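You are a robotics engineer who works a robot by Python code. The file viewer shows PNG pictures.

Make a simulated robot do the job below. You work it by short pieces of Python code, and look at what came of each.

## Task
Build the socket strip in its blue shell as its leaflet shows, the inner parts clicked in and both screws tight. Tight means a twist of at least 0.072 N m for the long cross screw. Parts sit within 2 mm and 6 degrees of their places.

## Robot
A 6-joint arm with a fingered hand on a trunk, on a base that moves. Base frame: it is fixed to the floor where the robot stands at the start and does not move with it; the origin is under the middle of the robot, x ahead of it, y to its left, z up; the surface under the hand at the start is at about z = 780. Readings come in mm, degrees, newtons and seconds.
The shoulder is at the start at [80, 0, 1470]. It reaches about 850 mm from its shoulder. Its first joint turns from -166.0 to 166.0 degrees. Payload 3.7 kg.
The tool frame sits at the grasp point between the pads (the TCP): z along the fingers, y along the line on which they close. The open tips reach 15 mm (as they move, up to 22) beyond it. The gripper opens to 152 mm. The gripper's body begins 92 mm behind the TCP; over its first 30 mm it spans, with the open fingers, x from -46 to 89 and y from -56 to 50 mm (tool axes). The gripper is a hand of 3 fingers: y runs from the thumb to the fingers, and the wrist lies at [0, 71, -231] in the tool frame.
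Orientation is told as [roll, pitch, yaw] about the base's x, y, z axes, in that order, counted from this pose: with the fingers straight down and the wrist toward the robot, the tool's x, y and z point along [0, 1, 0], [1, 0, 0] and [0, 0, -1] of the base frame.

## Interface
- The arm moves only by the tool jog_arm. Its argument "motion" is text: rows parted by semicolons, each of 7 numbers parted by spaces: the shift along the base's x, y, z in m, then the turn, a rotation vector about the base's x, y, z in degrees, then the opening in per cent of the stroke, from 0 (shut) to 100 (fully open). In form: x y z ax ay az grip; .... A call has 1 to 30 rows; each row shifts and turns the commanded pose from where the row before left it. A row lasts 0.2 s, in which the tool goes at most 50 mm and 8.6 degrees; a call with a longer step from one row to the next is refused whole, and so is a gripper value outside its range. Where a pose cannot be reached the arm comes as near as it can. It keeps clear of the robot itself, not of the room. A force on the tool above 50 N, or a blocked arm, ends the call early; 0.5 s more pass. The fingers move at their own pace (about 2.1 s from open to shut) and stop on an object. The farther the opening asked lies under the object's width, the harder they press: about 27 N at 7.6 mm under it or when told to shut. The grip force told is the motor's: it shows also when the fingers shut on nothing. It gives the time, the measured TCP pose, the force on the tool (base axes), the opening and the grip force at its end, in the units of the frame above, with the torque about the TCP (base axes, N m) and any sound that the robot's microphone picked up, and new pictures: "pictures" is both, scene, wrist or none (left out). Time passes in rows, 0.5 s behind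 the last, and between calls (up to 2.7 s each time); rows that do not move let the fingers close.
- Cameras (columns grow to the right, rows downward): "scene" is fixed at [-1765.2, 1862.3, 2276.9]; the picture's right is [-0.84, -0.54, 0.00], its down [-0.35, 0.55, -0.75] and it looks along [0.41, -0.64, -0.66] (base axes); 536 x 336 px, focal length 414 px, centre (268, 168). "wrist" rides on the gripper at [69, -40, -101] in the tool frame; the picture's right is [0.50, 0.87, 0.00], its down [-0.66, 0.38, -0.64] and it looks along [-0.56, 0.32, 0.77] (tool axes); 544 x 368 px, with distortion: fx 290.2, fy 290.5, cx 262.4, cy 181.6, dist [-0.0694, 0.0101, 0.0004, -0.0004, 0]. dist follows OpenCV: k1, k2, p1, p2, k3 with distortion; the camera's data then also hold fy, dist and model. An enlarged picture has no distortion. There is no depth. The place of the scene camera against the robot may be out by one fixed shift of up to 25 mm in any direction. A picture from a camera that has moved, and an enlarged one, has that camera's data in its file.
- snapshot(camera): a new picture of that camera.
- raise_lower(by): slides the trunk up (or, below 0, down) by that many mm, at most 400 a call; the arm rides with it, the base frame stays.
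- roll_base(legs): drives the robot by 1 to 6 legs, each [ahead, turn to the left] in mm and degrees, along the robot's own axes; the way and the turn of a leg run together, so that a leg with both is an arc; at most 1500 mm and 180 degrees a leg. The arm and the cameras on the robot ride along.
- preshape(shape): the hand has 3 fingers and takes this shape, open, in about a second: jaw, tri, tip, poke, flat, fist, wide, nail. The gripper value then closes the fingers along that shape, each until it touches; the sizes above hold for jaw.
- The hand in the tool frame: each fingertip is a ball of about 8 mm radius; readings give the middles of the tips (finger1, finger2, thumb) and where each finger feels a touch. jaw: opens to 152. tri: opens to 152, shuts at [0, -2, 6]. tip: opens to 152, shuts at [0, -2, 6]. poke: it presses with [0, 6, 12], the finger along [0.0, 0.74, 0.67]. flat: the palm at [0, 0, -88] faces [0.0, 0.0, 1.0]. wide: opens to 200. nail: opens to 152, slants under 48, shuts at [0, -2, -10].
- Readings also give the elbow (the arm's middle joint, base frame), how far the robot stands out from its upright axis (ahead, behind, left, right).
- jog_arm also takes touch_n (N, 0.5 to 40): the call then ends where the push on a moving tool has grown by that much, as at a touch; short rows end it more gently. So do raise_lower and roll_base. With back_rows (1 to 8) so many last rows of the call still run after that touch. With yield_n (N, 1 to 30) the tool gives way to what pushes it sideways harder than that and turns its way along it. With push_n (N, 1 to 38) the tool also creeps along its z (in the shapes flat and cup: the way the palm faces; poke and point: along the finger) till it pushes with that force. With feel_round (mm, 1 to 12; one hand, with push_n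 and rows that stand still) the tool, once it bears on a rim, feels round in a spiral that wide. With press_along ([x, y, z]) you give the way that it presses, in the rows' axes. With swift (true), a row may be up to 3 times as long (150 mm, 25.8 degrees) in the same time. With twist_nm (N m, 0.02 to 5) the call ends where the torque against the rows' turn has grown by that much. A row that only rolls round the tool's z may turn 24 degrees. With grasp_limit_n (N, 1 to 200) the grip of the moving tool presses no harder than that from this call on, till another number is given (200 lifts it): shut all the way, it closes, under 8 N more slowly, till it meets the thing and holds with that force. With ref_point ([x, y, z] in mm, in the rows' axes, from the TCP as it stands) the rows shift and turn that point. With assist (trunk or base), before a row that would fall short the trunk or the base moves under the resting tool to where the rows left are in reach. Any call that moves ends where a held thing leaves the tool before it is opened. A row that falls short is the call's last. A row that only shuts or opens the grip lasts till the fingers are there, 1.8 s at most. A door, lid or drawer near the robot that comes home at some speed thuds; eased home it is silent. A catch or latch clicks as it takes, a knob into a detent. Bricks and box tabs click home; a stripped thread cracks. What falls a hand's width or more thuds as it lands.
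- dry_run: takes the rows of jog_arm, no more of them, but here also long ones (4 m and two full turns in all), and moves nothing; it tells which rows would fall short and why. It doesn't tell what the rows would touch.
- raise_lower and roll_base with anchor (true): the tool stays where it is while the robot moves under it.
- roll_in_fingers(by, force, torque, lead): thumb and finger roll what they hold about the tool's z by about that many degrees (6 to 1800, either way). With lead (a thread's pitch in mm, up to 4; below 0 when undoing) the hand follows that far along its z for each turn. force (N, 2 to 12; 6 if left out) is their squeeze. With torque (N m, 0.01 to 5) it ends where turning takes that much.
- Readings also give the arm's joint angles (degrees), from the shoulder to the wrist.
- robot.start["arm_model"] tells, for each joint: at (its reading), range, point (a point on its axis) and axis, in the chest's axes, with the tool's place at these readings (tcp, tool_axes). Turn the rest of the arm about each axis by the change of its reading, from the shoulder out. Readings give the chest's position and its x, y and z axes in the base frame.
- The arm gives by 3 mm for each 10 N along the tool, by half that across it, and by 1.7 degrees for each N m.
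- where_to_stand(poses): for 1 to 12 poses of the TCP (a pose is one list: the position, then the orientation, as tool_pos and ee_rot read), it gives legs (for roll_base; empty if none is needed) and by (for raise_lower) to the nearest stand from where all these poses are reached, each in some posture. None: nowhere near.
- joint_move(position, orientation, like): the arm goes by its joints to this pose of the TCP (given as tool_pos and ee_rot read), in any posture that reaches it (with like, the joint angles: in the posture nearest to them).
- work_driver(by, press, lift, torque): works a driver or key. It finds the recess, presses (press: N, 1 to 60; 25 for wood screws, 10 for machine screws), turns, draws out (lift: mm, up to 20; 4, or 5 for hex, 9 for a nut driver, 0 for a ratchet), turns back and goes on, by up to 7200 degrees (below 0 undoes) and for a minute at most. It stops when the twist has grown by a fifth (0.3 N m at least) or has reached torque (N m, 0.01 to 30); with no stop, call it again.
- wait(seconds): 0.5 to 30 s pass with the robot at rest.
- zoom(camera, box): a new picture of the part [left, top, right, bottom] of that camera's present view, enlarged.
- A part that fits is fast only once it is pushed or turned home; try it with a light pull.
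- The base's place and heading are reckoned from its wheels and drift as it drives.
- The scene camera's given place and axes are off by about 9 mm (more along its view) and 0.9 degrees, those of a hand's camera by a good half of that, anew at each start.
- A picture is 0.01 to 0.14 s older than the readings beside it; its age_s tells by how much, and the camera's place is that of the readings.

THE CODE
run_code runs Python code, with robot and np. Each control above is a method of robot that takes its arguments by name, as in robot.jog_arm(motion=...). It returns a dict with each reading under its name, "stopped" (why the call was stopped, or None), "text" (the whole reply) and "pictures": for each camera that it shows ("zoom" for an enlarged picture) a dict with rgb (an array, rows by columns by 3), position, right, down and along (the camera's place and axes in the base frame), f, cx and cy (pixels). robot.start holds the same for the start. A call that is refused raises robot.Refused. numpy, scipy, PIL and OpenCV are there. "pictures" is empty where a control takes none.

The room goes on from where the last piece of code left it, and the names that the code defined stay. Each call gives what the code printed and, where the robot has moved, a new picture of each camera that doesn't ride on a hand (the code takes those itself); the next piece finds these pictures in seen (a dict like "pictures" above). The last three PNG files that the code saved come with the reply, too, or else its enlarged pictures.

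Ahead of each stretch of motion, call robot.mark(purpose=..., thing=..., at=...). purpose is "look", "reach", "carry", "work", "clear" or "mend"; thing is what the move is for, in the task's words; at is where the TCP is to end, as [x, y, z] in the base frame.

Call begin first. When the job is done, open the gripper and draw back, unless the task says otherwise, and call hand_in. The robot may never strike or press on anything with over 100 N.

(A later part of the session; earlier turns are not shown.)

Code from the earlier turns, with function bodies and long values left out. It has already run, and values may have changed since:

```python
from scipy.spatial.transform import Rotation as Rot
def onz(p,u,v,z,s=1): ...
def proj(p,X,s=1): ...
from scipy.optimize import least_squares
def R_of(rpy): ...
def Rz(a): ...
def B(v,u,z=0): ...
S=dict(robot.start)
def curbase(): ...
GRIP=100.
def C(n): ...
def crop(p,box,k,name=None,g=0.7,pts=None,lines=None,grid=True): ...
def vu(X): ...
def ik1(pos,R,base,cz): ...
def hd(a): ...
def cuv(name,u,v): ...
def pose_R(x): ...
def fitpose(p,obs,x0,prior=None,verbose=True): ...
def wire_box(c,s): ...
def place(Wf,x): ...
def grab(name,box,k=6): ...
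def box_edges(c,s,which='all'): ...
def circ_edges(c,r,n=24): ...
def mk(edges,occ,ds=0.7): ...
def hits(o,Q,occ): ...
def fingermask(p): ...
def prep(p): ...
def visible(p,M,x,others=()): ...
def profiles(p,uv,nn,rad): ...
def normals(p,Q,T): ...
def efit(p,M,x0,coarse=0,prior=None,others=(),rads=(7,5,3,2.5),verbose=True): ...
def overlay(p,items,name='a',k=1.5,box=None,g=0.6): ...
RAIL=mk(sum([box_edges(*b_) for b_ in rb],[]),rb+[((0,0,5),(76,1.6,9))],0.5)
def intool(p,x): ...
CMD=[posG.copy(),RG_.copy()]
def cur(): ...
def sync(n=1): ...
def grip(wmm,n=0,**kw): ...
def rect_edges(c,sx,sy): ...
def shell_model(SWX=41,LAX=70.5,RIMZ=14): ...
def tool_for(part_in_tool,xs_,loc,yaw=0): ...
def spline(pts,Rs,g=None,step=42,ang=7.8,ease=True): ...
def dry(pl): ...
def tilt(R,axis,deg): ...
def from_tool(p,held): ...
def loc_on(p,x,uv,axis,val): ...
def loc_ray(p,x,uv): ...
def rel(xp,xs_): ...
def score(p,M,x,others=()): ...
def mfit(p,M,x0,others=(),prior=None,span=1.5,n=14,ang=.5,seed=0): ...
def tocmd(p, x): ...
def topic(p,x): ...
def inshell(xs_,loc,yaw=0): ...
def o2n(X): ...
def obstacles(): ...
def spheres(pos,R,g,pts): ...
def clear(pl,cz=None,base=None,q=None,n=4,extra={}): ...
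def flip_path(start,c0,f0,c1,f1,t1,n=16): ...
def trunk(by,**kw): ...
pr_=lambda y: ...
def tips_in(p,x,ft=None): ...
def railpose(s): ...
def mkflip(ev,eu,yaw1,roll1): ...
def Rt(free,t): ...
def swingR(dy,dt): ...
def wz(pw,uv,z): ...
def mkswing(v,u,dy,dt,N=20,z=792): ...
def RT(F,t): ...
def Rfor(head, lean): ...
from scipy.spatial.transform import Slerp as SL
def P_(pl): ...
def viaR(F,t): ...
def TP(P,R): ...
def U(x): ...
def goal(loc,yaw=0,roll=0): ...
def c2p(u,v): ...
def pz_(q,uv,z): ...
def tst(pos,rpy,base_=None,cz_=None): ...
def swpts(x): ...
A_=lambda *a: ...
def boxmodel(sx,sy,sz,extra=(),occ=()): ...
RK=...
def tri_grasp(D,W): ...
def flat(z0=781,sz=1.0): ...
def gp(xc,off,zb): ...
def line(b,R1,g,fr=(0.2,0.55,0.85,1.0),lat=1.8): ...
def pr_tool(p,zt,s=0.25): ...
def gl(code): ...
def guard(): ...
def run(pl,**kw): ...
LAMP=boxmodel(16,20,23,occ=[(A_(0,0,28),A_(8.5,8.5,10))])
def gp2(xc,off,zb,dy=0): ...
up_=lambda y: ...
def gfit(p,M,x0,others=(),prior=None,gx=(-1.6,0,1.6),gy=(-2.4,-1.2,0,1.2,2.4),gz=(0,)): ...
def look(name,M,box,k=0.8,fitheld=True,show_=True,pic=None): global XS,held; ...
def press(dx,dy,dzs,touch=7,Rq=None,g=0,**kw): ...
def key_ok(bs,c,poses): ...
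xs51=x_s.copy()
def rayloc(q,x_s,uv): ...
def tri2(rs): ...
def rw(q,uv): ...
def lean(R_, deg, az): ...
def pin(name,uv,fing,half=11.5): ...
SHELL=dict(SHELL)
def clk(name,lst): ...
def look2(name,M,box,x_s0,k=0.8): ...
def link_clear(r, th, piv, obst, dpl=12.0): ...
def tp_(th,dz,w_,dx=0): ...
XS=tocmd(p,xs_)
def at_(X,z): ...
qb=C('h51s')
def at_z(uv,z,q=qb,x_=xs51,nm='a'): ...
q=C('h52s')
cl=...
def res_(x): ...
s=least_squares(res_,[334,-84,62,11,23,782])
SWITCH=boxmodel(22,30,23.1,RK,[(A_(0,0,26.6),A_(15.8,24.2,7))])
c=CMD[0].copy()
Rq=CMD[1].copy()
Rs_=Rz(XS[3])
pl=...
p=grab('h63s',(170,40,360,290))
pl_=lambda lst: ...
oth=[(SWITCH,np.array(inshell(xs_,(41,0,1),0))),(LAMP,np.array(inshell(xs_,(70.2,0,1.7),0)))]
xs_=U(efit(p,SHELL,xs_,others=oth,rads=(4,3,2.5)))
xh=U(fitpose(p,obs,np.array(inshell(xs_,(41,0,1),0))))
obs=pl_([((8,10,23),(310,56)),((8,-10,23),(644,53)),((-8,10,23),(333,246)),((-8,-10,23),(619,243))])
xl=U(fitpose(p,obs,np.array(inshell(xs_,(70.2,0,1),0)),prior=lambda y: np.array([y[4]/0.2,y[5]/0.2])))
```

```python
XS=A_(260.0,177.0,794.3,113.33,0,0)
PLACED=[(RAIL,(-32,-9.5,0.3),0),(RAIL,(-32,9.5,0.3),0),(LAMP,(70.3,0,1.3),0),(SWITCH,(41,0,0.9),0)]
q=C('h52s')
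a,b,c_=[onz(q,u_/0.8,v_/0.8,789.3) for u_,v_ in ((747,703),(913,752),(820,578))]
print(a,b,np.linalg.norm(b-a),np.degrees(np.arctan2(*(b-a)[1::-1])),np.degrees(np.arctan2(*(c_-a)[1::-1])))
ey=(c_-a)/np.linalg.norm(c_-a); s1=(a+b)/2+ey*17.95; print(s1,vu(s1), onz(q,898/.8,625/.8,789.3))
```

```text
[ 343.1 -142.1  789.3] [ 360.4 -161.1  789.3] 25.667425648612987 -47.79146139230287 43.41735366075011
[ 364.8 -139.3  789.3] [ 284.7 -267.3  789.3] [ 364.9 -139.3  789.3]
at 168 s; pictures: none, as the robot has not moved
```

```python
base,cz=curbase()
R1_=R_of(A_(0,0,12.5)); hv=A_(364.8,-139.3,781.5+14.3+28)-hd(132.5)*8
pos,Ra=CMD[0].copy(),CMD[1].copy()
for ln,lh in ((12,5),(16,8)):
    Rs=[Ra,Ra,lean(R_of(A_(0,0,0)),ln-4,60),lean(R_of(A_(0,0,8)),ln,20),lean(R1_,lh,-15)]
    pl=spline([pos,pos+A_(0,0,22),B(335,0,862),B(322,-140,850),hv],Rs,72/1.52)
    pl=[(a,Q,(GRIP if i<2 else g)) for i,(a,Q,g) in enumerate(pl)]
    print([vu(a).round().tolist() for a,Q,_ in pl]); clear(pl); dry(pl)
```

```text
[[307.0, 90.0, 833.0], [307.0, 90.0, 852.0], [311.0, 83.0, 858.0], [318.0, 64.0, 860.0], [327.0, 37.0, 862.0], [334.0, 8.0, 862.0], [336.0, -28.0, 861.0], [333.0, -67.0, 858.0], [328.0, -106.0, 854.0], [321.0, -144.0, 849.0], [313.0, -182.0, 844.0], [304.0, -220.0, 837.0], [293.0, -257.0, 828.0], [287.0, -275.0, 824.0]]
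rows 13 ikerr 4.0 margin 0.0 q [ -11.   -9.   90.  -15. -114.  -23.] {'leaf1': (80.0, 'f1', 7), 'leaf2': (267.2, 'f2k', 12), 'wall': (340.5, 'wrist', 5), 'table': (45.4, 'thk', 13)}
would fall short: row 11 (row 11: joint 5 at its end (1 is at the shoulder); short by 29.0 mm and 2.0 degrees; another posture of the arm reaches the last pose; with assist the robot looks for a place from which the rows are in reach)
[[307.0, 90.0, 833.0], [307.0, 90.0, 853.0], [310.0, 84.0, 858.0], [317.0, 66.0, 860.0], [326.0, 41.0, 861.0], [333.0, 14.0, 862.0], [336.0, -20.0, 861.0], [334.0, -60.0, 858.0], [329.0, -100.0, 855.0], [322.0, -140.0, 850.0], [314.0, -179.0, 844.0], [304.0, -218.0, 837.0], [294.0, -256.0, 828.0], [287.0, -275.0, 824.0]]
rows 13 ikerr 0.0 margin 1.8 q [ -11.  -11.   92.  -15. -111.  -21.] {'leaf1': (81.0, 'f1', 8), 'leaf2': (268.6, 'f2', 12), 'wall': (345.1, 'wrist', 1), 'table': (42.7, 'thk', 13)}
every row is in reach
at 168 s; pictures: scene
```

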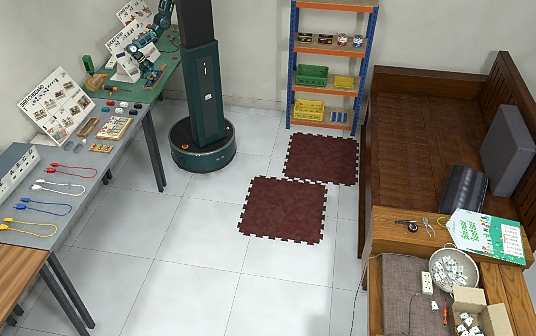

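```python
ln,lh=19,8
Rs=[Ra,Ra,lean(R_of(A_(0,0,0)),ln-6,60),lean(R_of(A_(0,0,8)),ln,20),lean(R1_,lh,-15)]
sp=spline([pos,pos+A_(0,0,22),B(335,0,862),B(322,-140,848),hv],Rs,72/1.52)
pl=P_([(pos+A_(0,0,5),Ra,37/1.52)]+[(a,Q,(37/1.52 if i<2 else g)) for i,(a,Q,g) in enumerate(sp)][1:])
clear(pl); dry(pl)
robot.mark(purpose='reach',thing='first shutter',at=[float(v) for v in hv.round()])
r=run(pl)
p=grab('h64s',(160,60,370,250))
SHUT=boxmodel(25.7,35.9,7.6,rect_edges(A_(0,0,7.6),6,6))
x0=A_(364.8,-139.3,781.7,132.5,0,0)
overlay(p,[(SHUT,x0)],'a',0.9)
```

```text
rows 14 ikerr 0.0 margin 3.3 q [ -11.  -11.   92.  -15. -111.  -21.] {'leaf1': (80.8, 'f1', 9), 'leaf2': (268.5, 'f2', 13), 'wall': (345.1, 'wrist', 2), 'table': (42.7, 'thk', 14)}
every row is in reach
{'stopped': None, 'time_s': 170.8, 'tool_pos': [372.8, -147.5, 821.5], 'ee_rot': [-3.8, -7.1, 13.2], 'force': [0.2, 0.5, -0.3], 'ft_torque': [-0.03, 0.01, 0.0], 'grip_width': 70.9, 'grip_force': 0.1, 'joint angles': [-10.9, -10.1, 0.0, 90.9, -15.6, -110.1, -22.2]}
   fingertips: [[38.0, 21.8, 5.8], [-38.3, 21.5, 5.8], [0.2, -44.0, 6.5]]
   joints allow a turn about the tool's z of: [140.0, -80.0]
  reading-cmd vuz [ 1.5 -3.1 -2.3]
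h64s (1160, 1290, 3) 12 tiles axes spread 0.0
at 171 s; pictures: scene, a.png
```

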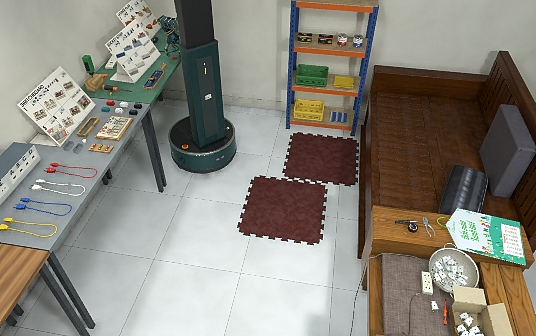

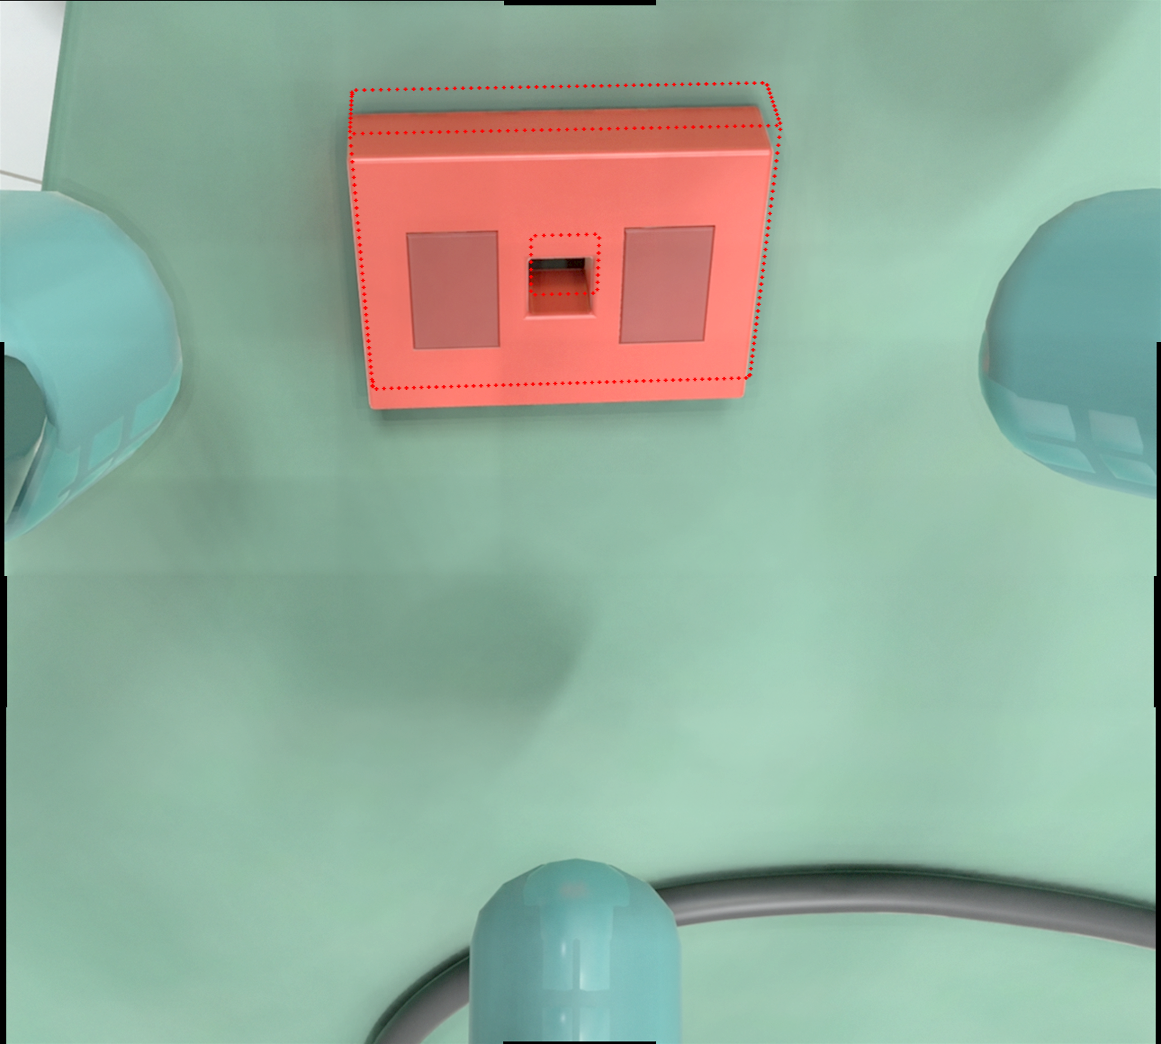

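```python
cl=[('a b 0',(351,114)),('a -b 0',(759,106)),('a b h',(347,157)),('a -b h',(772,151)),('-a b h',(370,409)),('-a -b h',(745,397)),
('c e h',(406,233)),('c d h',(498,231)),('-c e h',(413,349)),('-c d h',(500,347)),('c -d h',(625,227)),('c -e h',(715,225)),('-c -d h',(619,343)),('-c -e h',(705,341))]
def res_(x):
    v=dict(zip('ahcde',x[4:])); v['b']=18
    return np.concatenate([proj(p,x[:3]+Rz(x[3])@A_(*[eval(t,{},v) for t in l.split()]))[0]-np.array(uv)/0.9 for l,uv in cl])
s=least_squares(res_,[365,-140,782,132,13,7.6,6,5.5,13.5]); print(s.x.round(2),s.cost)
a_,h_,c_,d_,e_=s.x[4:]
SHUT=boxmodel(2*a_,36,h_,list(rect_edges(A_(0,(d_+e_)/2,h_),2*c_,e_-d_))+list(rect_edges(A_(0,-(d_+e_)/2,h_),2*c_,e_-d_)))
xw=U(efit(p,SHUT,np.r_[s.x[:4],0,0],prior=up_)); overlay(p,[(SHUT,xw)],'a',0.8)
xc=tocmd(p,xw); print(xc); crop(p,(540,250,710,390),6,'b',g=0.6)
```

```text
[ 366.3 -141.4  781.1  132.5   13.     8.     6.     5.6   13.6] 15.039005158780395
fit [366.2, -141.37, 781.19, 132.51, 0.01, 0.04] n 365 / 365 rms 0.59 sd [0.07, 0.06, 0.13, 0.11, 0.14, 0.12]
[ 363.6 -137.4  782.   132.    -0.    -0.1]
at 171 s; pictures: a.png, b.png
```

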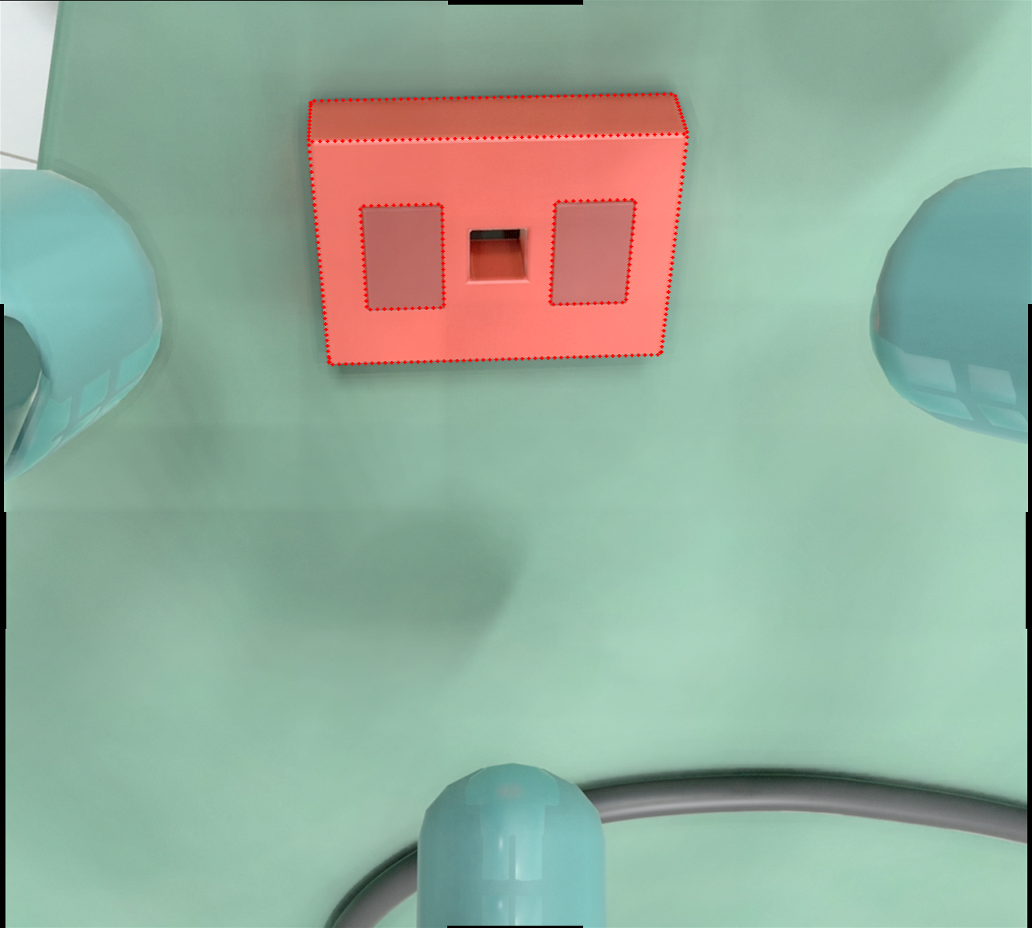

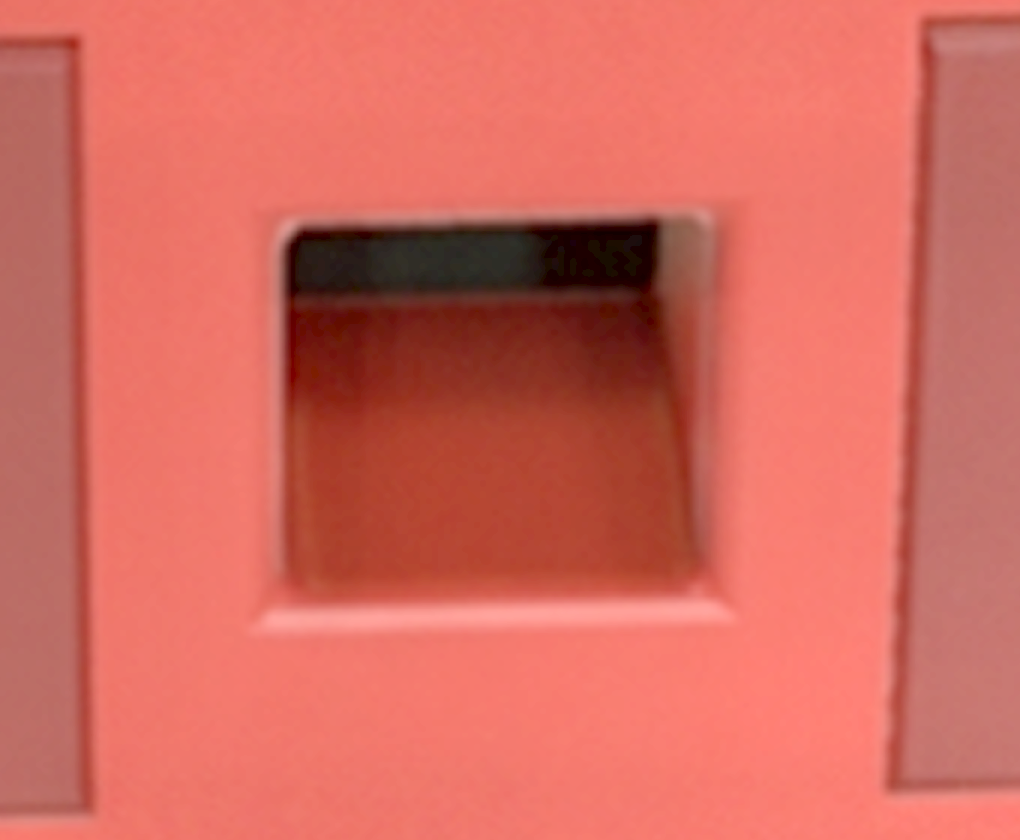

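```python
b,Rq=gp2(xc,-6.5,12); 
pl=line(b,Rq,59/1.52,fr=(0.25,0.65,0.9,1.0),lat=1.3); dry(pl)
robot.mark(purpose='reach',thing='first shutter',at=[float(v) for v in (b-A_(0,0,3.5)).round()])
r=run(pl)
p=grab('h65s',(160,60,370,250))
xw=gfit(p,SHUT,topic(p,xc),prior=up_,gx=(-3,-1.5,0,1.5,3))
overlay(p,[(SHUT,xw)],'a',0.7)
print(tips_in(p,xw,S['fingertips'])); xc=tocmd(p,xw); print(pose_R(xc).T@(gp2(xc,-6.5,8.3)[0]-CMD[0]))
```

```text
every row is in reach
{'stopped': None, 'time_s': 172.1, 'tool_pos': [368.4, -143.9, 798.2], 'ee_rot': [-0.3, -0.2, 12.4], 'force': [-0.9, 0.2, 0.1], 'ft_torque': [0.02, 0.05, -0.02], 'grip_width': 58.6, 'grip_force': 0.2, 'joint angles': [-11.1, -3.6, 0.0, 77.5, -14.8, -111.1, -21.7]}
   fingertips: [[31.6, 19.0, 6.2], [-31.1, 19.5, 6.6], [0.4, -38.2, 6.6]]
   joints allow a turn about the tool's z of: [170.0, -110.0]
  reading-cmd vuz [-0.2 -1.7 -1.8]
h65s (1160, 1290, 3) 12 tiles axes spread 0.0
scores [5.32, 2.99, 2.95, 2.76, 2.65, 2.63, 2.62, 2.61]
fit [364.45, -140.35, 780.4, 132.09, -0.01, -0.01] n 364 / 364 rms 0.55 sd [0.05, 0.06, 0.11, 0.11, 0.13, 0.12]
[[ 13.  -31.3  11.6]
 [-41.7  -0.6  11.8]
 [ 14.3  33.9  11.5]]
[-1.4 -0.9 -3.8]
at 172 s; pictures: scene, a.png
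```

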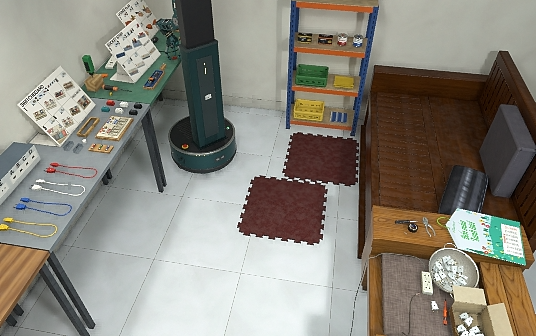

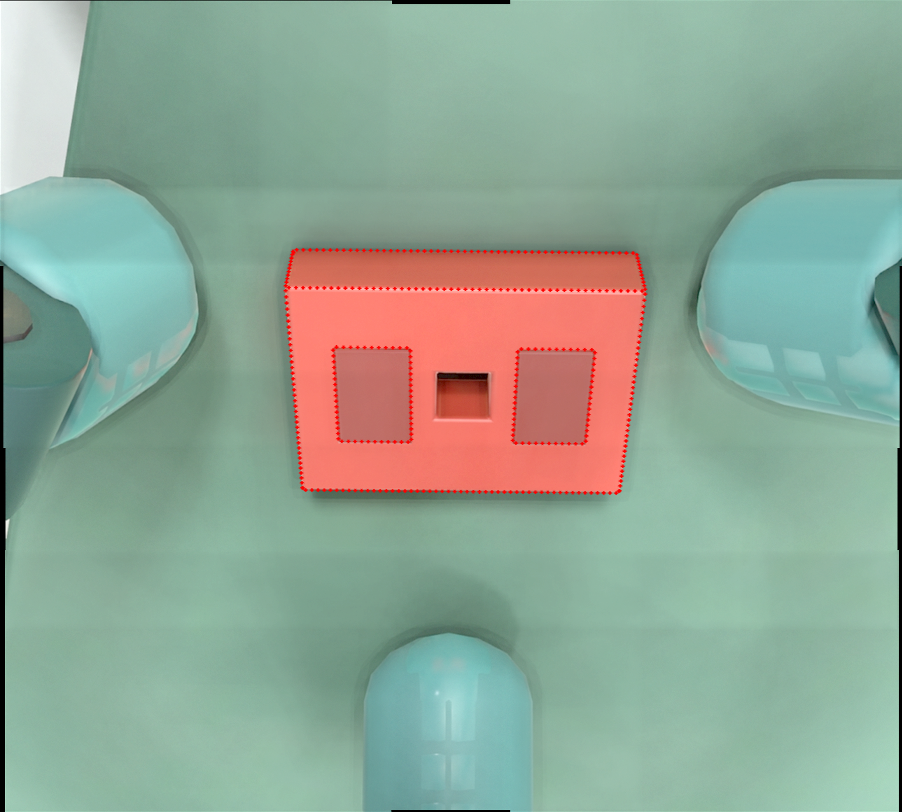

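```python
c=CMD[0]+pose_R(xc)@A_(-1.0,-0.8,0); Rq=CMD[1].copy()
pl=P_([(c+A_(0,0,-dz),Rq,54/1.52) for dz in (1.5,2.8,3.6,3.6,3.6)])
r=run(pl)
```

```text
{'stopped': None, 'time_s': 173.1, 'tool_pos': [368.0, -143.3, 796.3], 'ee_rot': [-0.3, -0.2, 12.4], 'force': [0.3, 0.0, 2.1], 'ft_torque': [0.02, 0.0, 0.03], 'grip_width': 53.9, 'grip_force': 0.1, 'joint angles': [-11.2, -3.2, 0.0, 76.5, -14.6, -110.5, -21.5]}
   mean force: [-0.58, -0.3, 2.17]
   fingertips: [[29.6, 16.9, 6.6], [-31.1, 18.0, 5.4], [0.3, -35.2, 5.1]]
   touch: [[30.1, 15.5, 14.8], [-29.5, 19.1, 16.0], -]
   joints allow a turn about the tool's z of: [170.0, -110.0]
  reading-cmd vuz [-1.4 -0.3 -0.1]
at 173 s; pictures: scene
```

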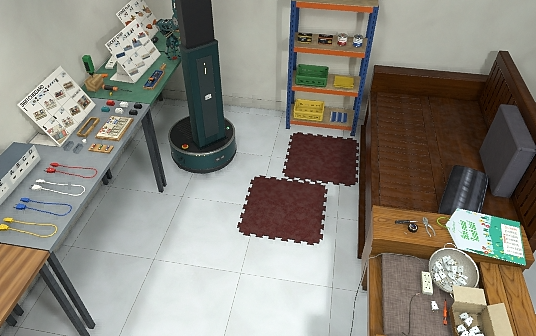

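```python
c=CMD[0].copy()
pl=P_([(c,Rq,0)]+[(c,Rq,0)]*6)
r=run(pl,grasp_limit_n=6)
p=grab('h66s',(180,80,350,240))
xw=gfit(p,SHUT,topic(p,xc),gx=(-1.5,0,1.5,3),gy=(-1.2,0,1.2))
overlay(p,[(SHUT,xw)],'a',0.9)
print(tips_in(p,xw,S['fingertips'])); print(tips_in(p,xw,[t for t in S['touch'] if t])); held=intool(p,xw)
```

```text
{'stopped': None, 'time_s': 175.2, 'tool_pos': [368.5, -143.8, 796.0], 'ee_rot': [-0.4, -0.2, 12.4], 'force': [0.0, 0.0, 1.8], 'ft_torque': [0.04, 0.0, -0.01], 'grip_width': 33.8, 'grip_force': 6.3, 'joint angles': [-11.1, -3.2, 0.0, 76.4, -14.7, -110.4, -21.5]}
   mean force: [0.49, 0.1, 3.16]
   fingertips: [[26.1, 14.9, 4.7], [-10.4, 5.2, 5.0], [-0.2, -26.3, 6.7]]
   touch: [[23.0, 10.4, 9.6], [-4.0, 2.0, 7.5], [3.1, -22.0, 7.2]]
   joints allow a turn about the tool's z of: [170.0, -110.0]
  reading-cmd vuz [-1.1 -1.  -0.4]
h66s (970, 1035, 3) 6 tiles axes spread 0.0
scores [5.04, 5.03, 2.85, 2.56, 2.54, 2.43, 2.4, 2.04]
fit [363.26, -138.47, 781.26, 132.72, -0.04, 0.47] n 319 / 320 rms 0.58 sd [0.07, 0.07, 0.13, 0.19, 0.34, 0.21]
[[  7.4 -25.2  10.1]
 [-19.2   1.6   9.9]
 [  5.6  23.6   8.4]]
[[  7.  -19.8   5.2]
 [-12.    1.1   7.4]
 [  6.3  18.2   7.8]]
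at 175 s; pictures: scene, a.png
```

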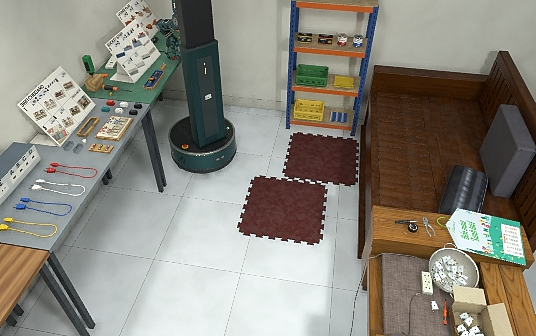

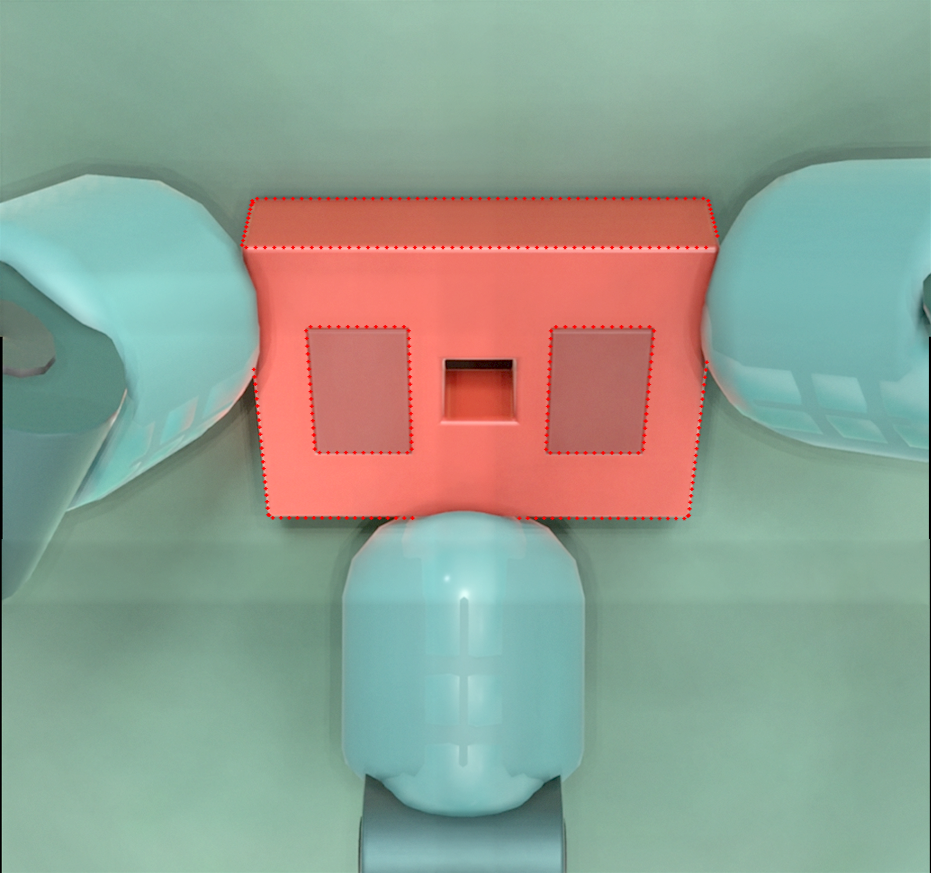

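```python
c=CMD[0].copy()
pl=P_([(c+A_(0,0,dz),lean(Rq,l_,-15),0) for dz,l_ in ((3,0),(9,0),(16,2),(22,5))]); dry(pl)
robot.mark(purpose='carry',thing='first shutter',at=[float(v) for v in goal((6,0,30))[0].round()])
r=run(pl)
p=grab('h67s',(180,80,350,240))
xw=gfit(p,SHUT,from_tool(p,held),gx=(-1.5,0,1.5),gy=(0,),gz=(-1.5,0))
overlay(p,[(SHUT,xw)],'a',0.7)
print(tips_in(p,xw,S['fingertips'])); h0_=held; held=intool(p,xw); print(held[0]-h0_[0], np.degrees(Rot.from_matrix(held[1]@h0_[1].T).as_rotvec()))
```

```text
every row is in reach
{'stopped': None, 'time_s': 176.5, 'tool_pos': [369.0, -144.0, 816.3], 'ee_rot': [-2.6, -4.5, 12.4], 'force': [0.6, -0.2, 0.1], 'ft_torque': [-0.03, 0.03, 0.0], 'grip_width': 33.1, 'grip_force': 4.1, 'joint angles': [-11.6, -8.2, 0.0, 87.3, -14.9, -111.6, -21.2]}
   fingertips: [[25.0, 14.8, 6.2], [-10.4, 5.2, 5.0], [-0.2, -26.3, 6.7]]
   touch: [[21.7, 8.7, 8.2], [-4.4, 2.3, 6.8], [2.4, -20.7, 7.6]]
   joints allow a turn about the tool's z of: [150.0, -90.0]
  reading-cmd vuz [-0.7 -1.4 -2.1]
h67s (970, 1035, 3) 6 tiles axes spread 0.0
scores [5.0, 4.9, 4.86, 2.31, 2.12, 1.94]
fit [363.49, -138.09, 801.43, 132.55, -1.61, 3.83] n 305 / 305 rms 0.54 sd [0.08, 0.08, 0.13, 0.19, 0.33, 0.21]
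[[  6.4 -24.5   8.7]
 [-19.4   1.6   9.8]
 [  5.3  23.7   7.6]]
[ 0.2 -0.2 -0.3] [ 1.2 -0.1  0.2]
at 177 s; pictures: scene, a.png
```

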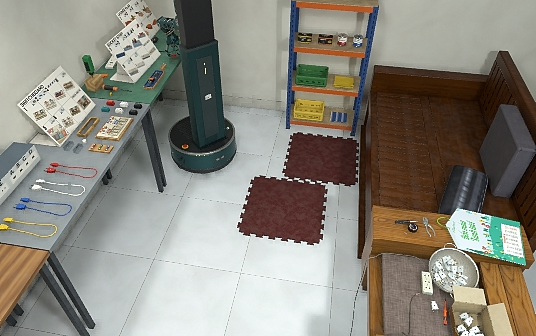

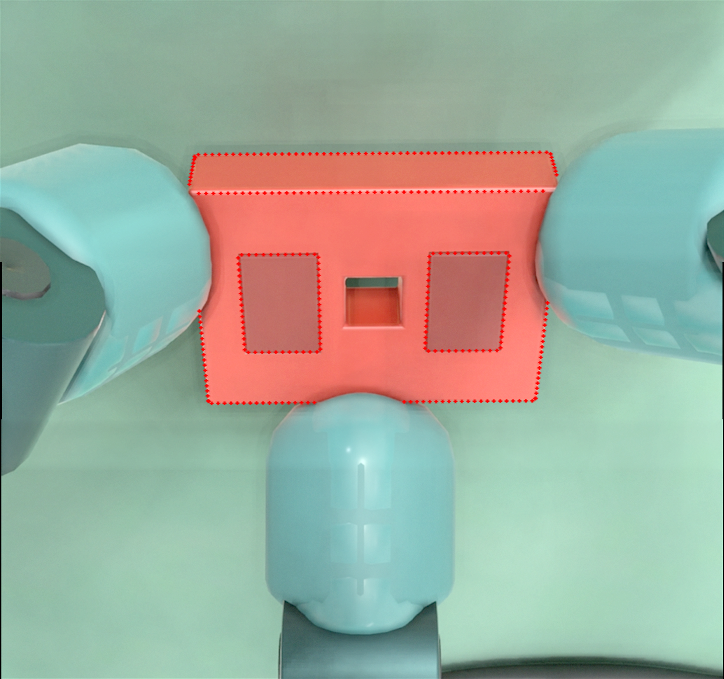

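```python
pos,Ra=CMD[0].copy(),CMD[1].copy()
b,Rq=goal((6,0,30))
Rs=[Ra,lean(R_of(A_(0,0,8)),17,10),lean(R_of(A_(0,0,0)),11,45),Rq]
pl=spline([pos,B(318,-170,850),B(325,-20,854),b],Rs,0,step=36)
print([vu(np.array(a)+Q@held[0]).round().tolist() for a,Q,_ in pl]); clear(pl); dry(pl)
```

```text
[[287.0, -265.0, 803.0], [291.0, -253.0, 808.0], [302.0, -222.0, 820.0], [313.0, -189.0, 830.0], [323.0, -155.0, 836.0], [328.0, -120.0, 837.0], [330.0, -84.0, 839.0], [329.0, -48.0, 840.0], [327.0, -12.0, 840.0], [322.0, 22.0, 837.0], [313.0, 55.0, 829.0], [308.0, 71.0, 824.0]]
rows 11 ikerr 0.0 margin 2.7 q [-81.  -0.  83.  36. -98.  68.] {'leaf1': (93.9, 'f1', 5), 'leaf2': (281.2, 'f2m', 0), 'wall': (348.6, 'wrist', 11), 'table': (42.5, 'thk', 0)}
every row is in reach
at 177 s; pictures: scene
```

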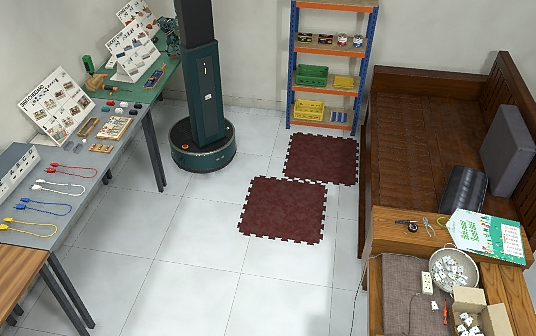

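```python
r=run(pl)
def look(name,M,box,k=0.8,fitheld=True,show_=True,pic=None,gx=(-3,-1.5,0,1.5,3),gy=(-2.4,-1.2,0,1.2,2.4),useXS=True):
    global XS,held
    p=pic if pic is not None else grab(name,box)
    x_s=np.array(XS0_,float) if not useXS else topic(p,np.array(XS)); xh=from_tool(p,held)
    if fitheld: xh=U(efit(p,M,xh)); held=intool(p,xh)
    def oth(x_s): return [(M,xh)]+[(m,np.array(inshell(x_s,l,y),float)) for m,l,y in PLACED]
    x_s=gfit(p,FULL,x_s,others=[(M,xh)],prior=lambda y: np.array([y[4]/0.15,y[5]/0.3]),gx=gx,gy=gy)
    rel(xh,x_s); XS=tocmd(p,x_s); print('XS',np.round(XS,2).tolist()); XS[4:]=0
    if show_: overlay(p,[(M,xh),(FULL,x_s)],'a',k)
    return p,xh,x_s
XS0_=A_(260.0,177.0,794.3,113.33,0,0)
def merge(base_,items):
    M={k:(list(v) if isinstance(v,list) else v.copy()) for k,v in base_.items()}
    for m,l,y in items:
        l=np.array(l,float); M['P']=np.r_[M['P'],m['P']+l]; M['T']=np.r_[M['T'],m['T']]; M['occ']+= [(c+l,s_) for c,s_ in m['occ']]; M['E']+=[(a+l,b_+l) for a,b_ in m['E']]
    return M
FULL=merge(SHELL,PLACED)
p,xh,xs_=look('h68s',SHUT,(170,0,360,270),useXS=False)
```

```text
{'stopped': 'stopped in row 10: the held thing left the tool; the commanded pose is now the measured one', 'time_s': 178.9, 'tool_pos': [306.0, 106.0, 851.8], 'ee_rot': [6.3, -7.7, -0.9], 'force': [0.4, -0.2, 0.1], 'ft_torque': [0.04, 0.01, 0.03], 'grip_width': 17.7, 'grip_force': 0.0, 'joint angles': [-66.4, -10.3, 0.0, 97.8, 27.9, -105.4, 48.0]}
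   fingertips: [[18.5, 11.3, 5.1], [-5.2, 2.7, 5.9], [0.3, -19.1, 6.1]]
   joints allow a turn about the tool's z of: [100.0, -30.0]
   stopped in row 10: the held thing left the tool; the commanded pose is now the measured one
  reading-cmd vuz [ 16.5 -81.4  12.8]
h68s (1664, 1200, 3) 15 tiles axes spread 0.0
fit [276.53, 157.15, 951.77, 115.49, -2.98, 24.79] n 0 / 0 rms nan sd [0.0, 0.0, 0.0, 0.0, 0.0, 0.0]
scores [4.24, 2.31, 2.24, 1.83, 1.83, 1.8, 1.75, 1.64]
fit [260.14, 176.05, 796.27, 113.42, 0.07, -0.35] n 1333 / 1368 rms 0.76 sd [0.03, 0.02, 0.11, 0.02, 0.07, 0.09]
part in shell: xyz [-22.89, -7.33, 155.66] rot xyz [-3.05, 25.15, 2.04]
XS [260.64, 176.14, 794.4, 113.4, -0.05, -0.32]
at 180 s; pictures: scene, a.png
```

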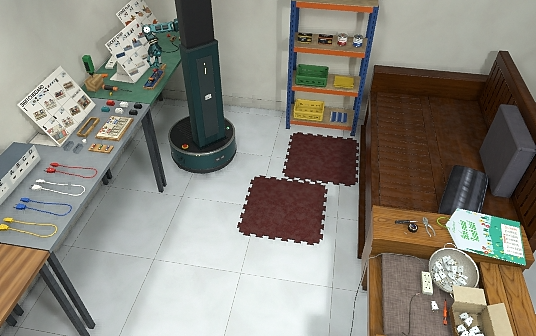

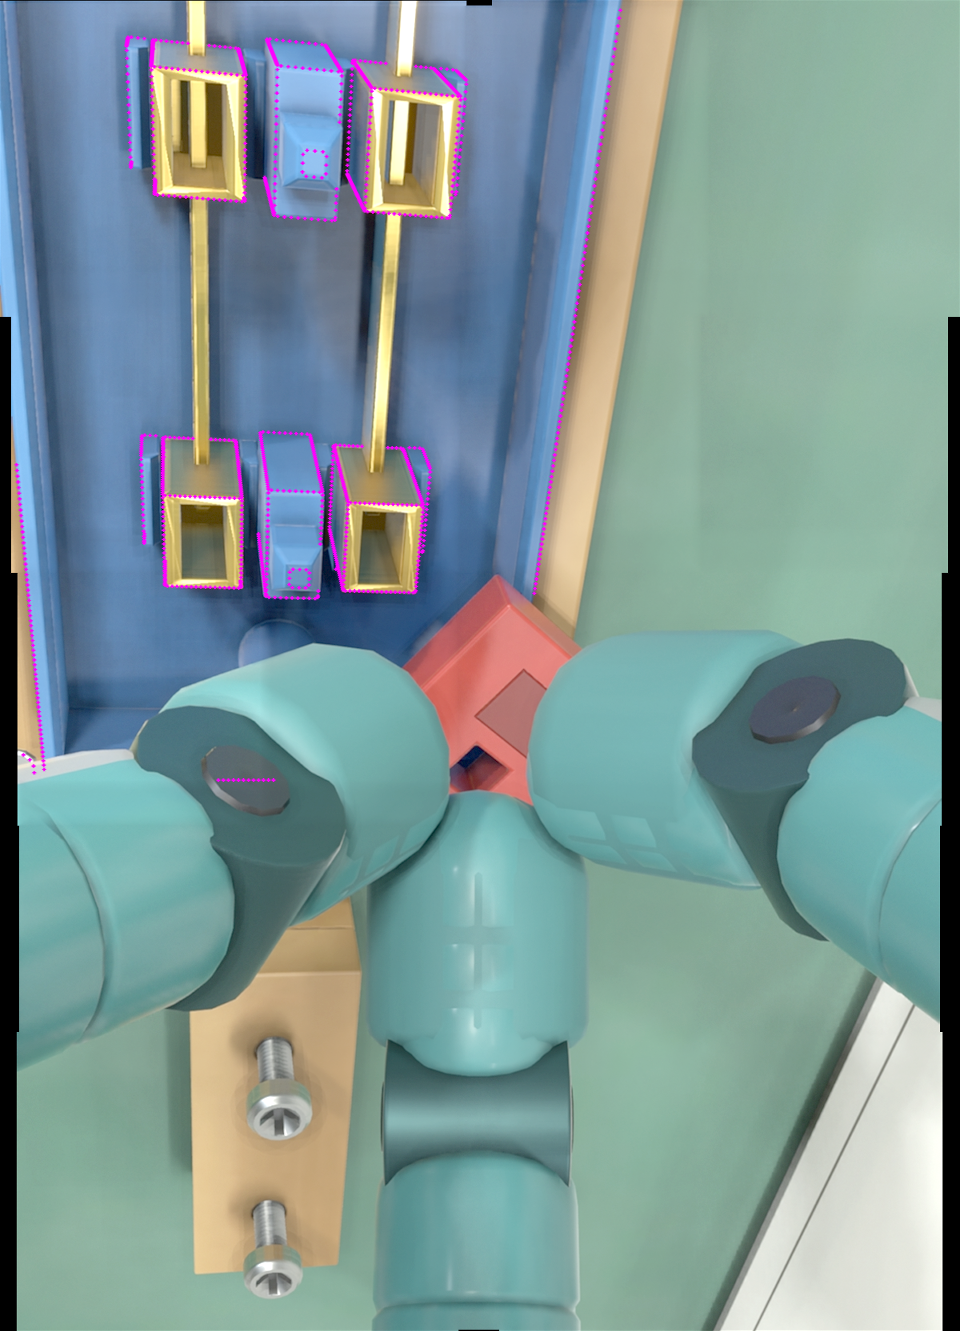

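```python
robot.mark(purpose='mend',thing='first shutter',at=[float(v) for v in CMD[0].round()])
r=run(P_([(CMD[0].copy(),CMD[1].copy(),70/1.52)]))
p=grab('h69s',(160,60,380,300))
xs_=gfit(p,FULL,XS0_,prior=lambda y: np.array([y[4]/0.15,y[5]/0.3]),gx=(-1.5,0,1.5),gy=(-1.5,0,1.5))
XS=tocmd(p,xs_); XS[4:]=0
crop(p,(0,0,p['rgb'].shape[1],p['rgb'].shape[0]),0.85,'a',g=0.6)
```

```text
{'stopped': None, 'time_s': 180.7, 'tool_pos': [305.6, 107.7, 853.0], 'ee_rot': [6.2, -7.7, -0.9], 'force': [-0.7, -0.2, -0.5], 'ft_torque': [-0.01, -0.02, 0.0], 'grip_width': 67.6, 'grip_force': 0.2, 'joint angles': [-66.4, -10.2, 0.0, 97.8, 27.8, -105.4, 48.0]}
   mean force: [-0.11, 0.19, 0.05]
   fingertips: [[38.1, 22.5, 6.9], [-36.5, 20.8, 5.5], [0.3, -43.2, 7.1]]
   joints allow a turn about the tool's z of: [100.0, -30.0]
  reading-cmd vuz [-0.3  1.6  0.1]
h69s (1470, 1353, 3) 15 tiles axes spread 0.0
scores [3.64, 1.85, 1.84, 1.74, 1.72, 1.32, 1.3, 1.29]
fit [260.51, 176.32, 795.79, 113.24, 0.05, -0.35] n 813 / 886 rms 0.76 sd [0.08, 0.06, 0.2, 0.07, 0.09, 0.11]
at 181 s; pictures: scene, a.png
```

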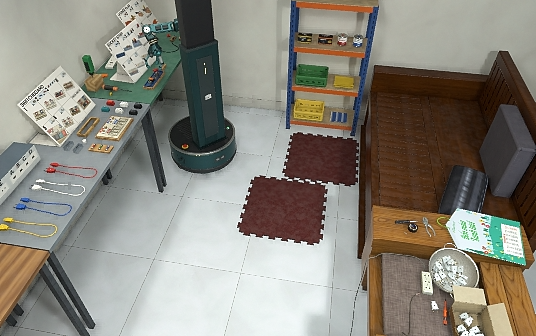

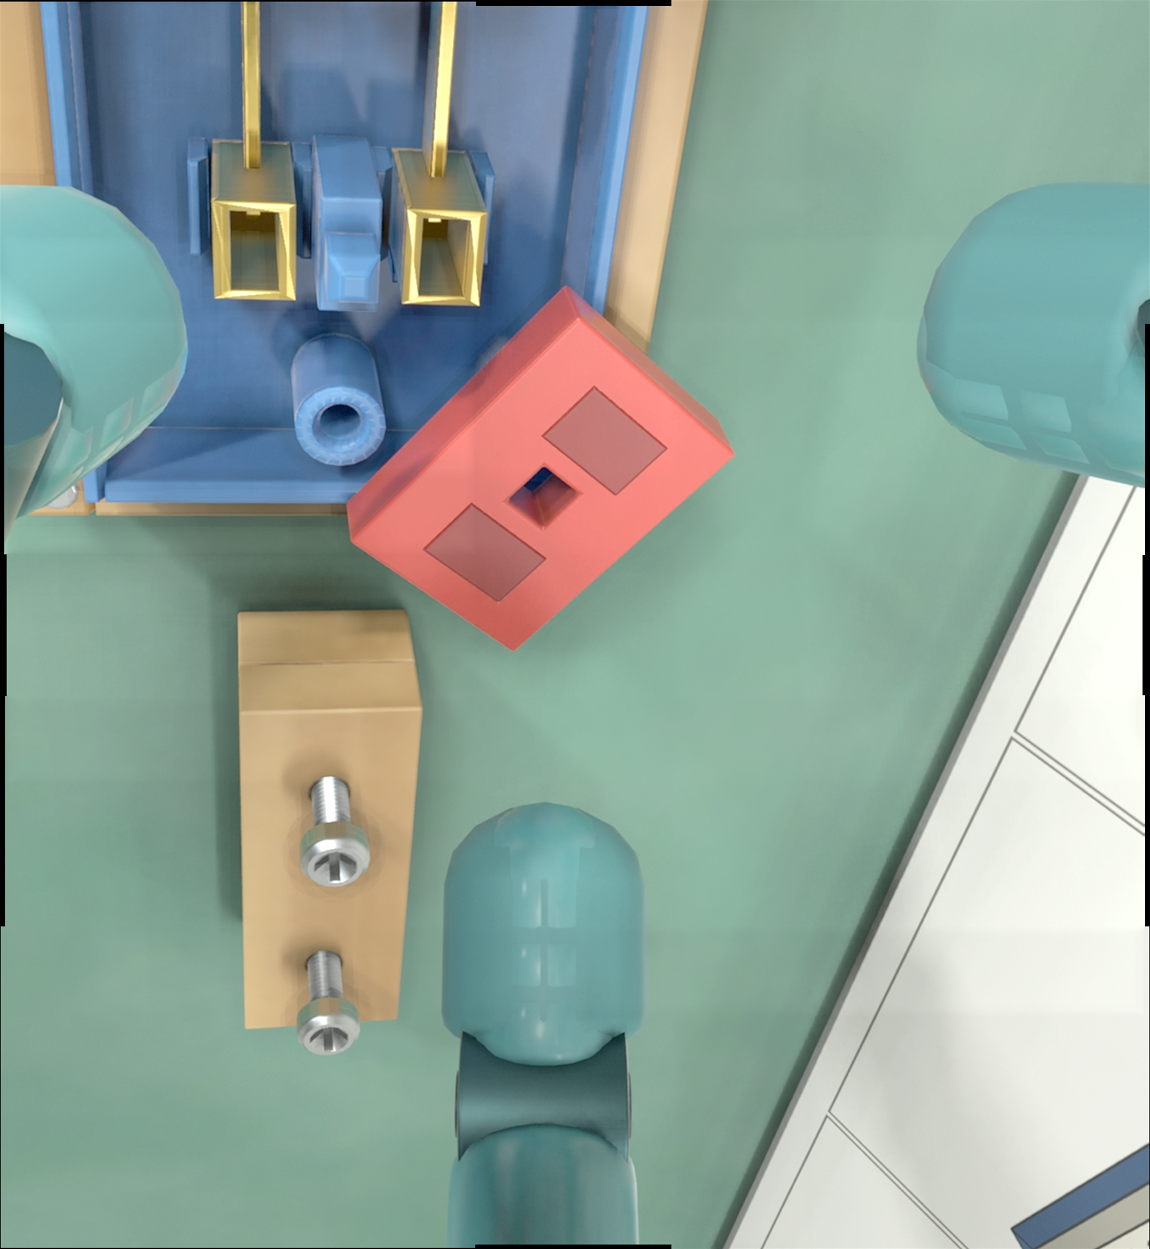

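```python
obs=[(A_(*a),A_(*b_)/0.85) for a,b_ in [((13,18,8),(352,540)),((13,-18,8),(577,319)),((-13,-18,8),(733,454)),((-13,18,8),(513,651)),((13,18,0),(347,505)),((13,-18,0),(567,286))]]
xw=U(fitpose(p,obs,np.r_[XS[:3]+pose_R(XS)@A_(-98,-22,13.2),160,0,0])); xw=U(efit(p,SHUT,xw,rads=(3,2.5))); rel(xw,xs_)
xc=tocmd(p,xw); print(xc)
for X,Y in ((0,26),(0,-26),(0,32),(0,-32),(-21,0),(6,26),(6,-26)):
    print((X,Y),(pose_R(xs_).T@(xw[:3]+pose_R(xw)@A_(X,Y,4)-xs_[:3])).round(1))
```

```text
pose [319.97, 95.44, 805.8, 164.37, 0.03, -0.12] rms 1.38 max 3.3
fit [319.25, 96.25, 807.43, 164.61, -0.75, -0.06] n 409 / 409 rms 0.65 sd [0.1, 0.1, 0.19, 0.14, 0.26, 0.26]
part in shell: xyz [-96.67, -22.37, 12.25] rot xyz [-0.51, 0.2, 51.37]
[319.5  96.  805.8 164.6  -0.8   0.1]
(0, 26) [-117.    -6.1   16. ]
(0, -26) [-76.4 -38.6  16.5]
(0, 32) [-121.7   -2.4   16. ]
(0, -32) [-71.7 -42.3  16.5]
(-21, 0) [-109.8  -38.7   16.3]
(6, 26) [-113.3   -1.4   16. ]
(6, -26) [-72.6 -33.9  16.5]
at 181 s; pictures: none, as the robot has not moved
```

```python
base,cz=curbase()
def tstR(P,R_,bs=None,c=None):
    q_,e_=ik1(np.array(P,float),R_,bs or base,c or cz)[:2]; return np.delete(q_,2).round().astype(int).tolist(),round(float(e_),1)
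Pg=xc[:3]-hd(xc[3])*6.5+A_(0,0,12)
for dy in (0,-8,-15):
  for ln in (0,4,8):
    print(dy,ln,tstR(Pg,lean(R_of(A_(0,0,xc[3]-120+dy)),ln,53)), 'pitch only',tstR(Pg,lean(R_of(A_(0,0,xc[3]-120+dy)),ln,xc[3]-180)))
print('thumb',tstR(Pg,R_of(A_(0,0,xc[3]))),tstR(XS[:3]+hd(XS[3])*(6-9)+A_(0,0,29.5),R_of(A_(0,0,113.3))),tstR(XS[:3]+hd(XS[3])*(6-9)+A_(0,0,42),R_of(A_(0,0,113.3))))
for back in (50,100):
    bs=(base[0]-back*np.cos(np.radians(base[2])),base[1]-back*np.sin(np.radians(base[2])),base[2]); print(back,tstR(Pg,R_of(A_(0,0,xc[3]-120)),bs))
```

```text
0 0 ([-71, 3, 74, 4, -115, 7], 7.8) pitch only ([-71, 3, 74, 4, -115, 7], 7.8)
0 4 ([-70, 0, 79, 4, -115, 6], 0.0) pitch only ([-73, 2, 76, 3, -115, 11], 4.0)
0 8 ([-70, -3, 83, 4, -112, 6], 0.0) pitch only ([-76, 1, 78, 2, -115, 15], 0.2)
-8 0 ([-69, 3, 74, 9, -115, 13], 5.6) pitch only ([-69, 3, 74, 9, -115, 13], 5.6)
-8 4 ([-68, 0, 79, 9, -114, 13], 0.0) pitch only ([-72, 1, 77, 7, -115, 17], 1.2)
-8 8 ([-68, -3, 83, 8, -111, 12], 0.0) pitch only ([-75, 0, 79, 6, -114, 21], 0.0)
-15 0 ([-67, 2, 75, 12, -115, 19], 2.6) pitch only ([-67, 2, 75, 12, -115, 19], 2.6)
-15 4 ([-67, -1, 80, 12, -113, 18], 0.0) pitch only ([-70, 1, 78, 11, -114, 23], 0.0)
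-15 8 ([-66, -4, 84, 12, -110, 17], 0.0) pitch only ([-73, 0, 79, 9, -113, 26], 0.0)
thumb ([-90, -11, 90, -41, -78, -86], 0.0) ([-101, 8, 69, -21, -111, -34], 0.0) ([-101, 7, 73, -22, -114, -35], 0.0)
50 ([-62, 7, 69, -2, -115, -3], 5.2)
100 ([-55, 12, 63, -7, -114, -10], 0.0)
at 181 s; pictures: none, as the robot has not moved
```

```python
def Rg(dy,rl,pt): return lean(lean(R_of(A_(0,0,xc[3]-120+dy)),rl,xc[3]-90),pt,xc[3]-180)
for dy in (-6,-9,-12):
    for rl,pt in ((2,3),(3,3),(3,4),(2,5),(4,3)):
        Pg=xc[:3]+pose_R(xc)@A_(-8.5,2.5,12); q_,e_=ik1(Pg,Rg(dy,rl,pt),base,cz)[:2]
        print(dy,rl,pt,round(q_[5],1),round(e_,1),[(pose_R(xc).T@(Pg+Rg(dy,rl,pt)@t-xc[:3])).round(1).tolist() for t in (A_(26,15,6),A_(-10.6,6.1,6),A_(0,-30,6))])
```

```text
-6 2 3 -115.0 0.0 [[3.4, -25.0, 5.9], [-21.0, 3.7, 6.6], [8.8, 26.7, 4.6]]
-6 3 3 -114.4 0.0 [[3.5, -25.1, 6.4], [-21.0, 3.6, 6.6], [8.7, 26.5, 4.2]]
-6 3 4 -114.0 0.0 [[3.4, -25.1, 6.2], [-21.0, 3.6, 6.8], [8.6, 26.5, 3.9]]
-6 2 5 -114.3 0.0 [[3.2, -25.0, 5.5], [-21.1, 3.7, 7.0], [8.5, 26.7, 4.0]]
-6 4 3 -113.8 0.0 [[3.5, -25.2, 6.9], [-21.0, 3.5, 6.6], [8.7, 26.4, 3.8]]
-9 2 3 -114.6 0.0 [[2.0, -25.6, 6.0], [-20.9, 4.3, 6.6], [10.0, 25.7, 4.6]]
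-9 3 3 -114.1 0.0 [[2.0, -25.7, 6.5], [-20.9, 4.2, 6.6], [10.0, 25.6, 4.2]]
-9 3 4 -113.7 0.0 [[1.9, -25.7, 6.3], [-21.0, 4.2, 6.8], [9.8, 25.6, 3.8]]
-9 2 5 -113.9 0.0 [[1.8, -25.6, 5.7], [-21.1, 4.3, 7.0], [9.7, 25.7, 3.9]]
-9 4 3 -113.5 0.0 [[2.0, -25.8, 7.0], [-20.9, 4.1, 6.5], [10.0, 25.5, 3.8]]
-12 2 3 -114.2 0.0 [[0.5, -26.2, 6.1], [-20.8, 4.9, 6.6], [11.2, 24.7, 4.5]]
-12 3 3 -113.7 0.0 [[0.5, -26.2, 6.6], [-20.8, 4.8, 6.5], [11.2, 24.6, 4.1]]
-12 3 4 -113.3 0.0 [[0.5, -26.2, 6.5], [-20.9, 4.8, 6.7], [11.0, 24.6, 3.8]]
-12 2 5 -113.4 0.0 [[0.3, -26.1, 5.8], [-20.9, 4.9, 7.0], [10.9, 24.7, 3.8]]
-12 4 3 -113.1 0.0 [[0.6, -26.3, 7.1], [-20.8, 4.7, 6.5], [11.2, 24.4, 3.8]]
at 181 s; pictures: none, as the robot has not moved
```

```python
Rq=Rg(-9,2.3,3.2); Pg=xc[:3]+pose_R(xc)@A_(-8.5,2.5,12.4)
pos,Ra=CMD[0].copy(),CMD[1].copy(); g=60/1.52
sl=SL([0,1],Rot.from_matrix([Ra,Rq]))
pl=P_([(pos+(Pg-pos)*A_(a,a,z_),lean(sl(s).as_matrix(),l_,53),g) for s,a,z_,l_ in ((.17,.15,.03,2),(.36,.4,.1,4),(.56,.65,.2,5.5),(.75,.88,.35,6),(.9,1,.52,5.5),(1,1,.72,3.5),(1,1,.9,1.2),(1,1,1,0))])
clear(pl); dry(pl)
print([[ (pose_R(XS).T@(a+Q@t-XS[:3])).round().tolist() for t in (A_(33,19,6),A_(-33,19,6),A_(0,-38,6))] for a,Q,_ in pl[3::2]])
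```

```text
rows 8 ikerr 0.0 margin 0.5 q [ -69.   -0.   79.    8. -114.   15.] {'leaf1': (52.4, 'f2', 8), 'leaf2': (339.3, 'f2k', 8), 'wall': (325.0, 'wrist', 8), 'table': (40.8, 'thk', 8)}
every row is in reach
[[[-64.0, -44.0, 52.0], [-130.0, -41.0, 47.0], [-93.0, 13.0, 39.0]], [[-68.0, -42.0, 39.0], [-134.0, -52.0, 37.0], [-109.0, 9.0, 29.0]], [[-68.0, -39.0, 23.0], [-132.0, -53.0, 24.0], [-112.0, 9.0, 18.0]]]
at 181 s; pictures: scene
```

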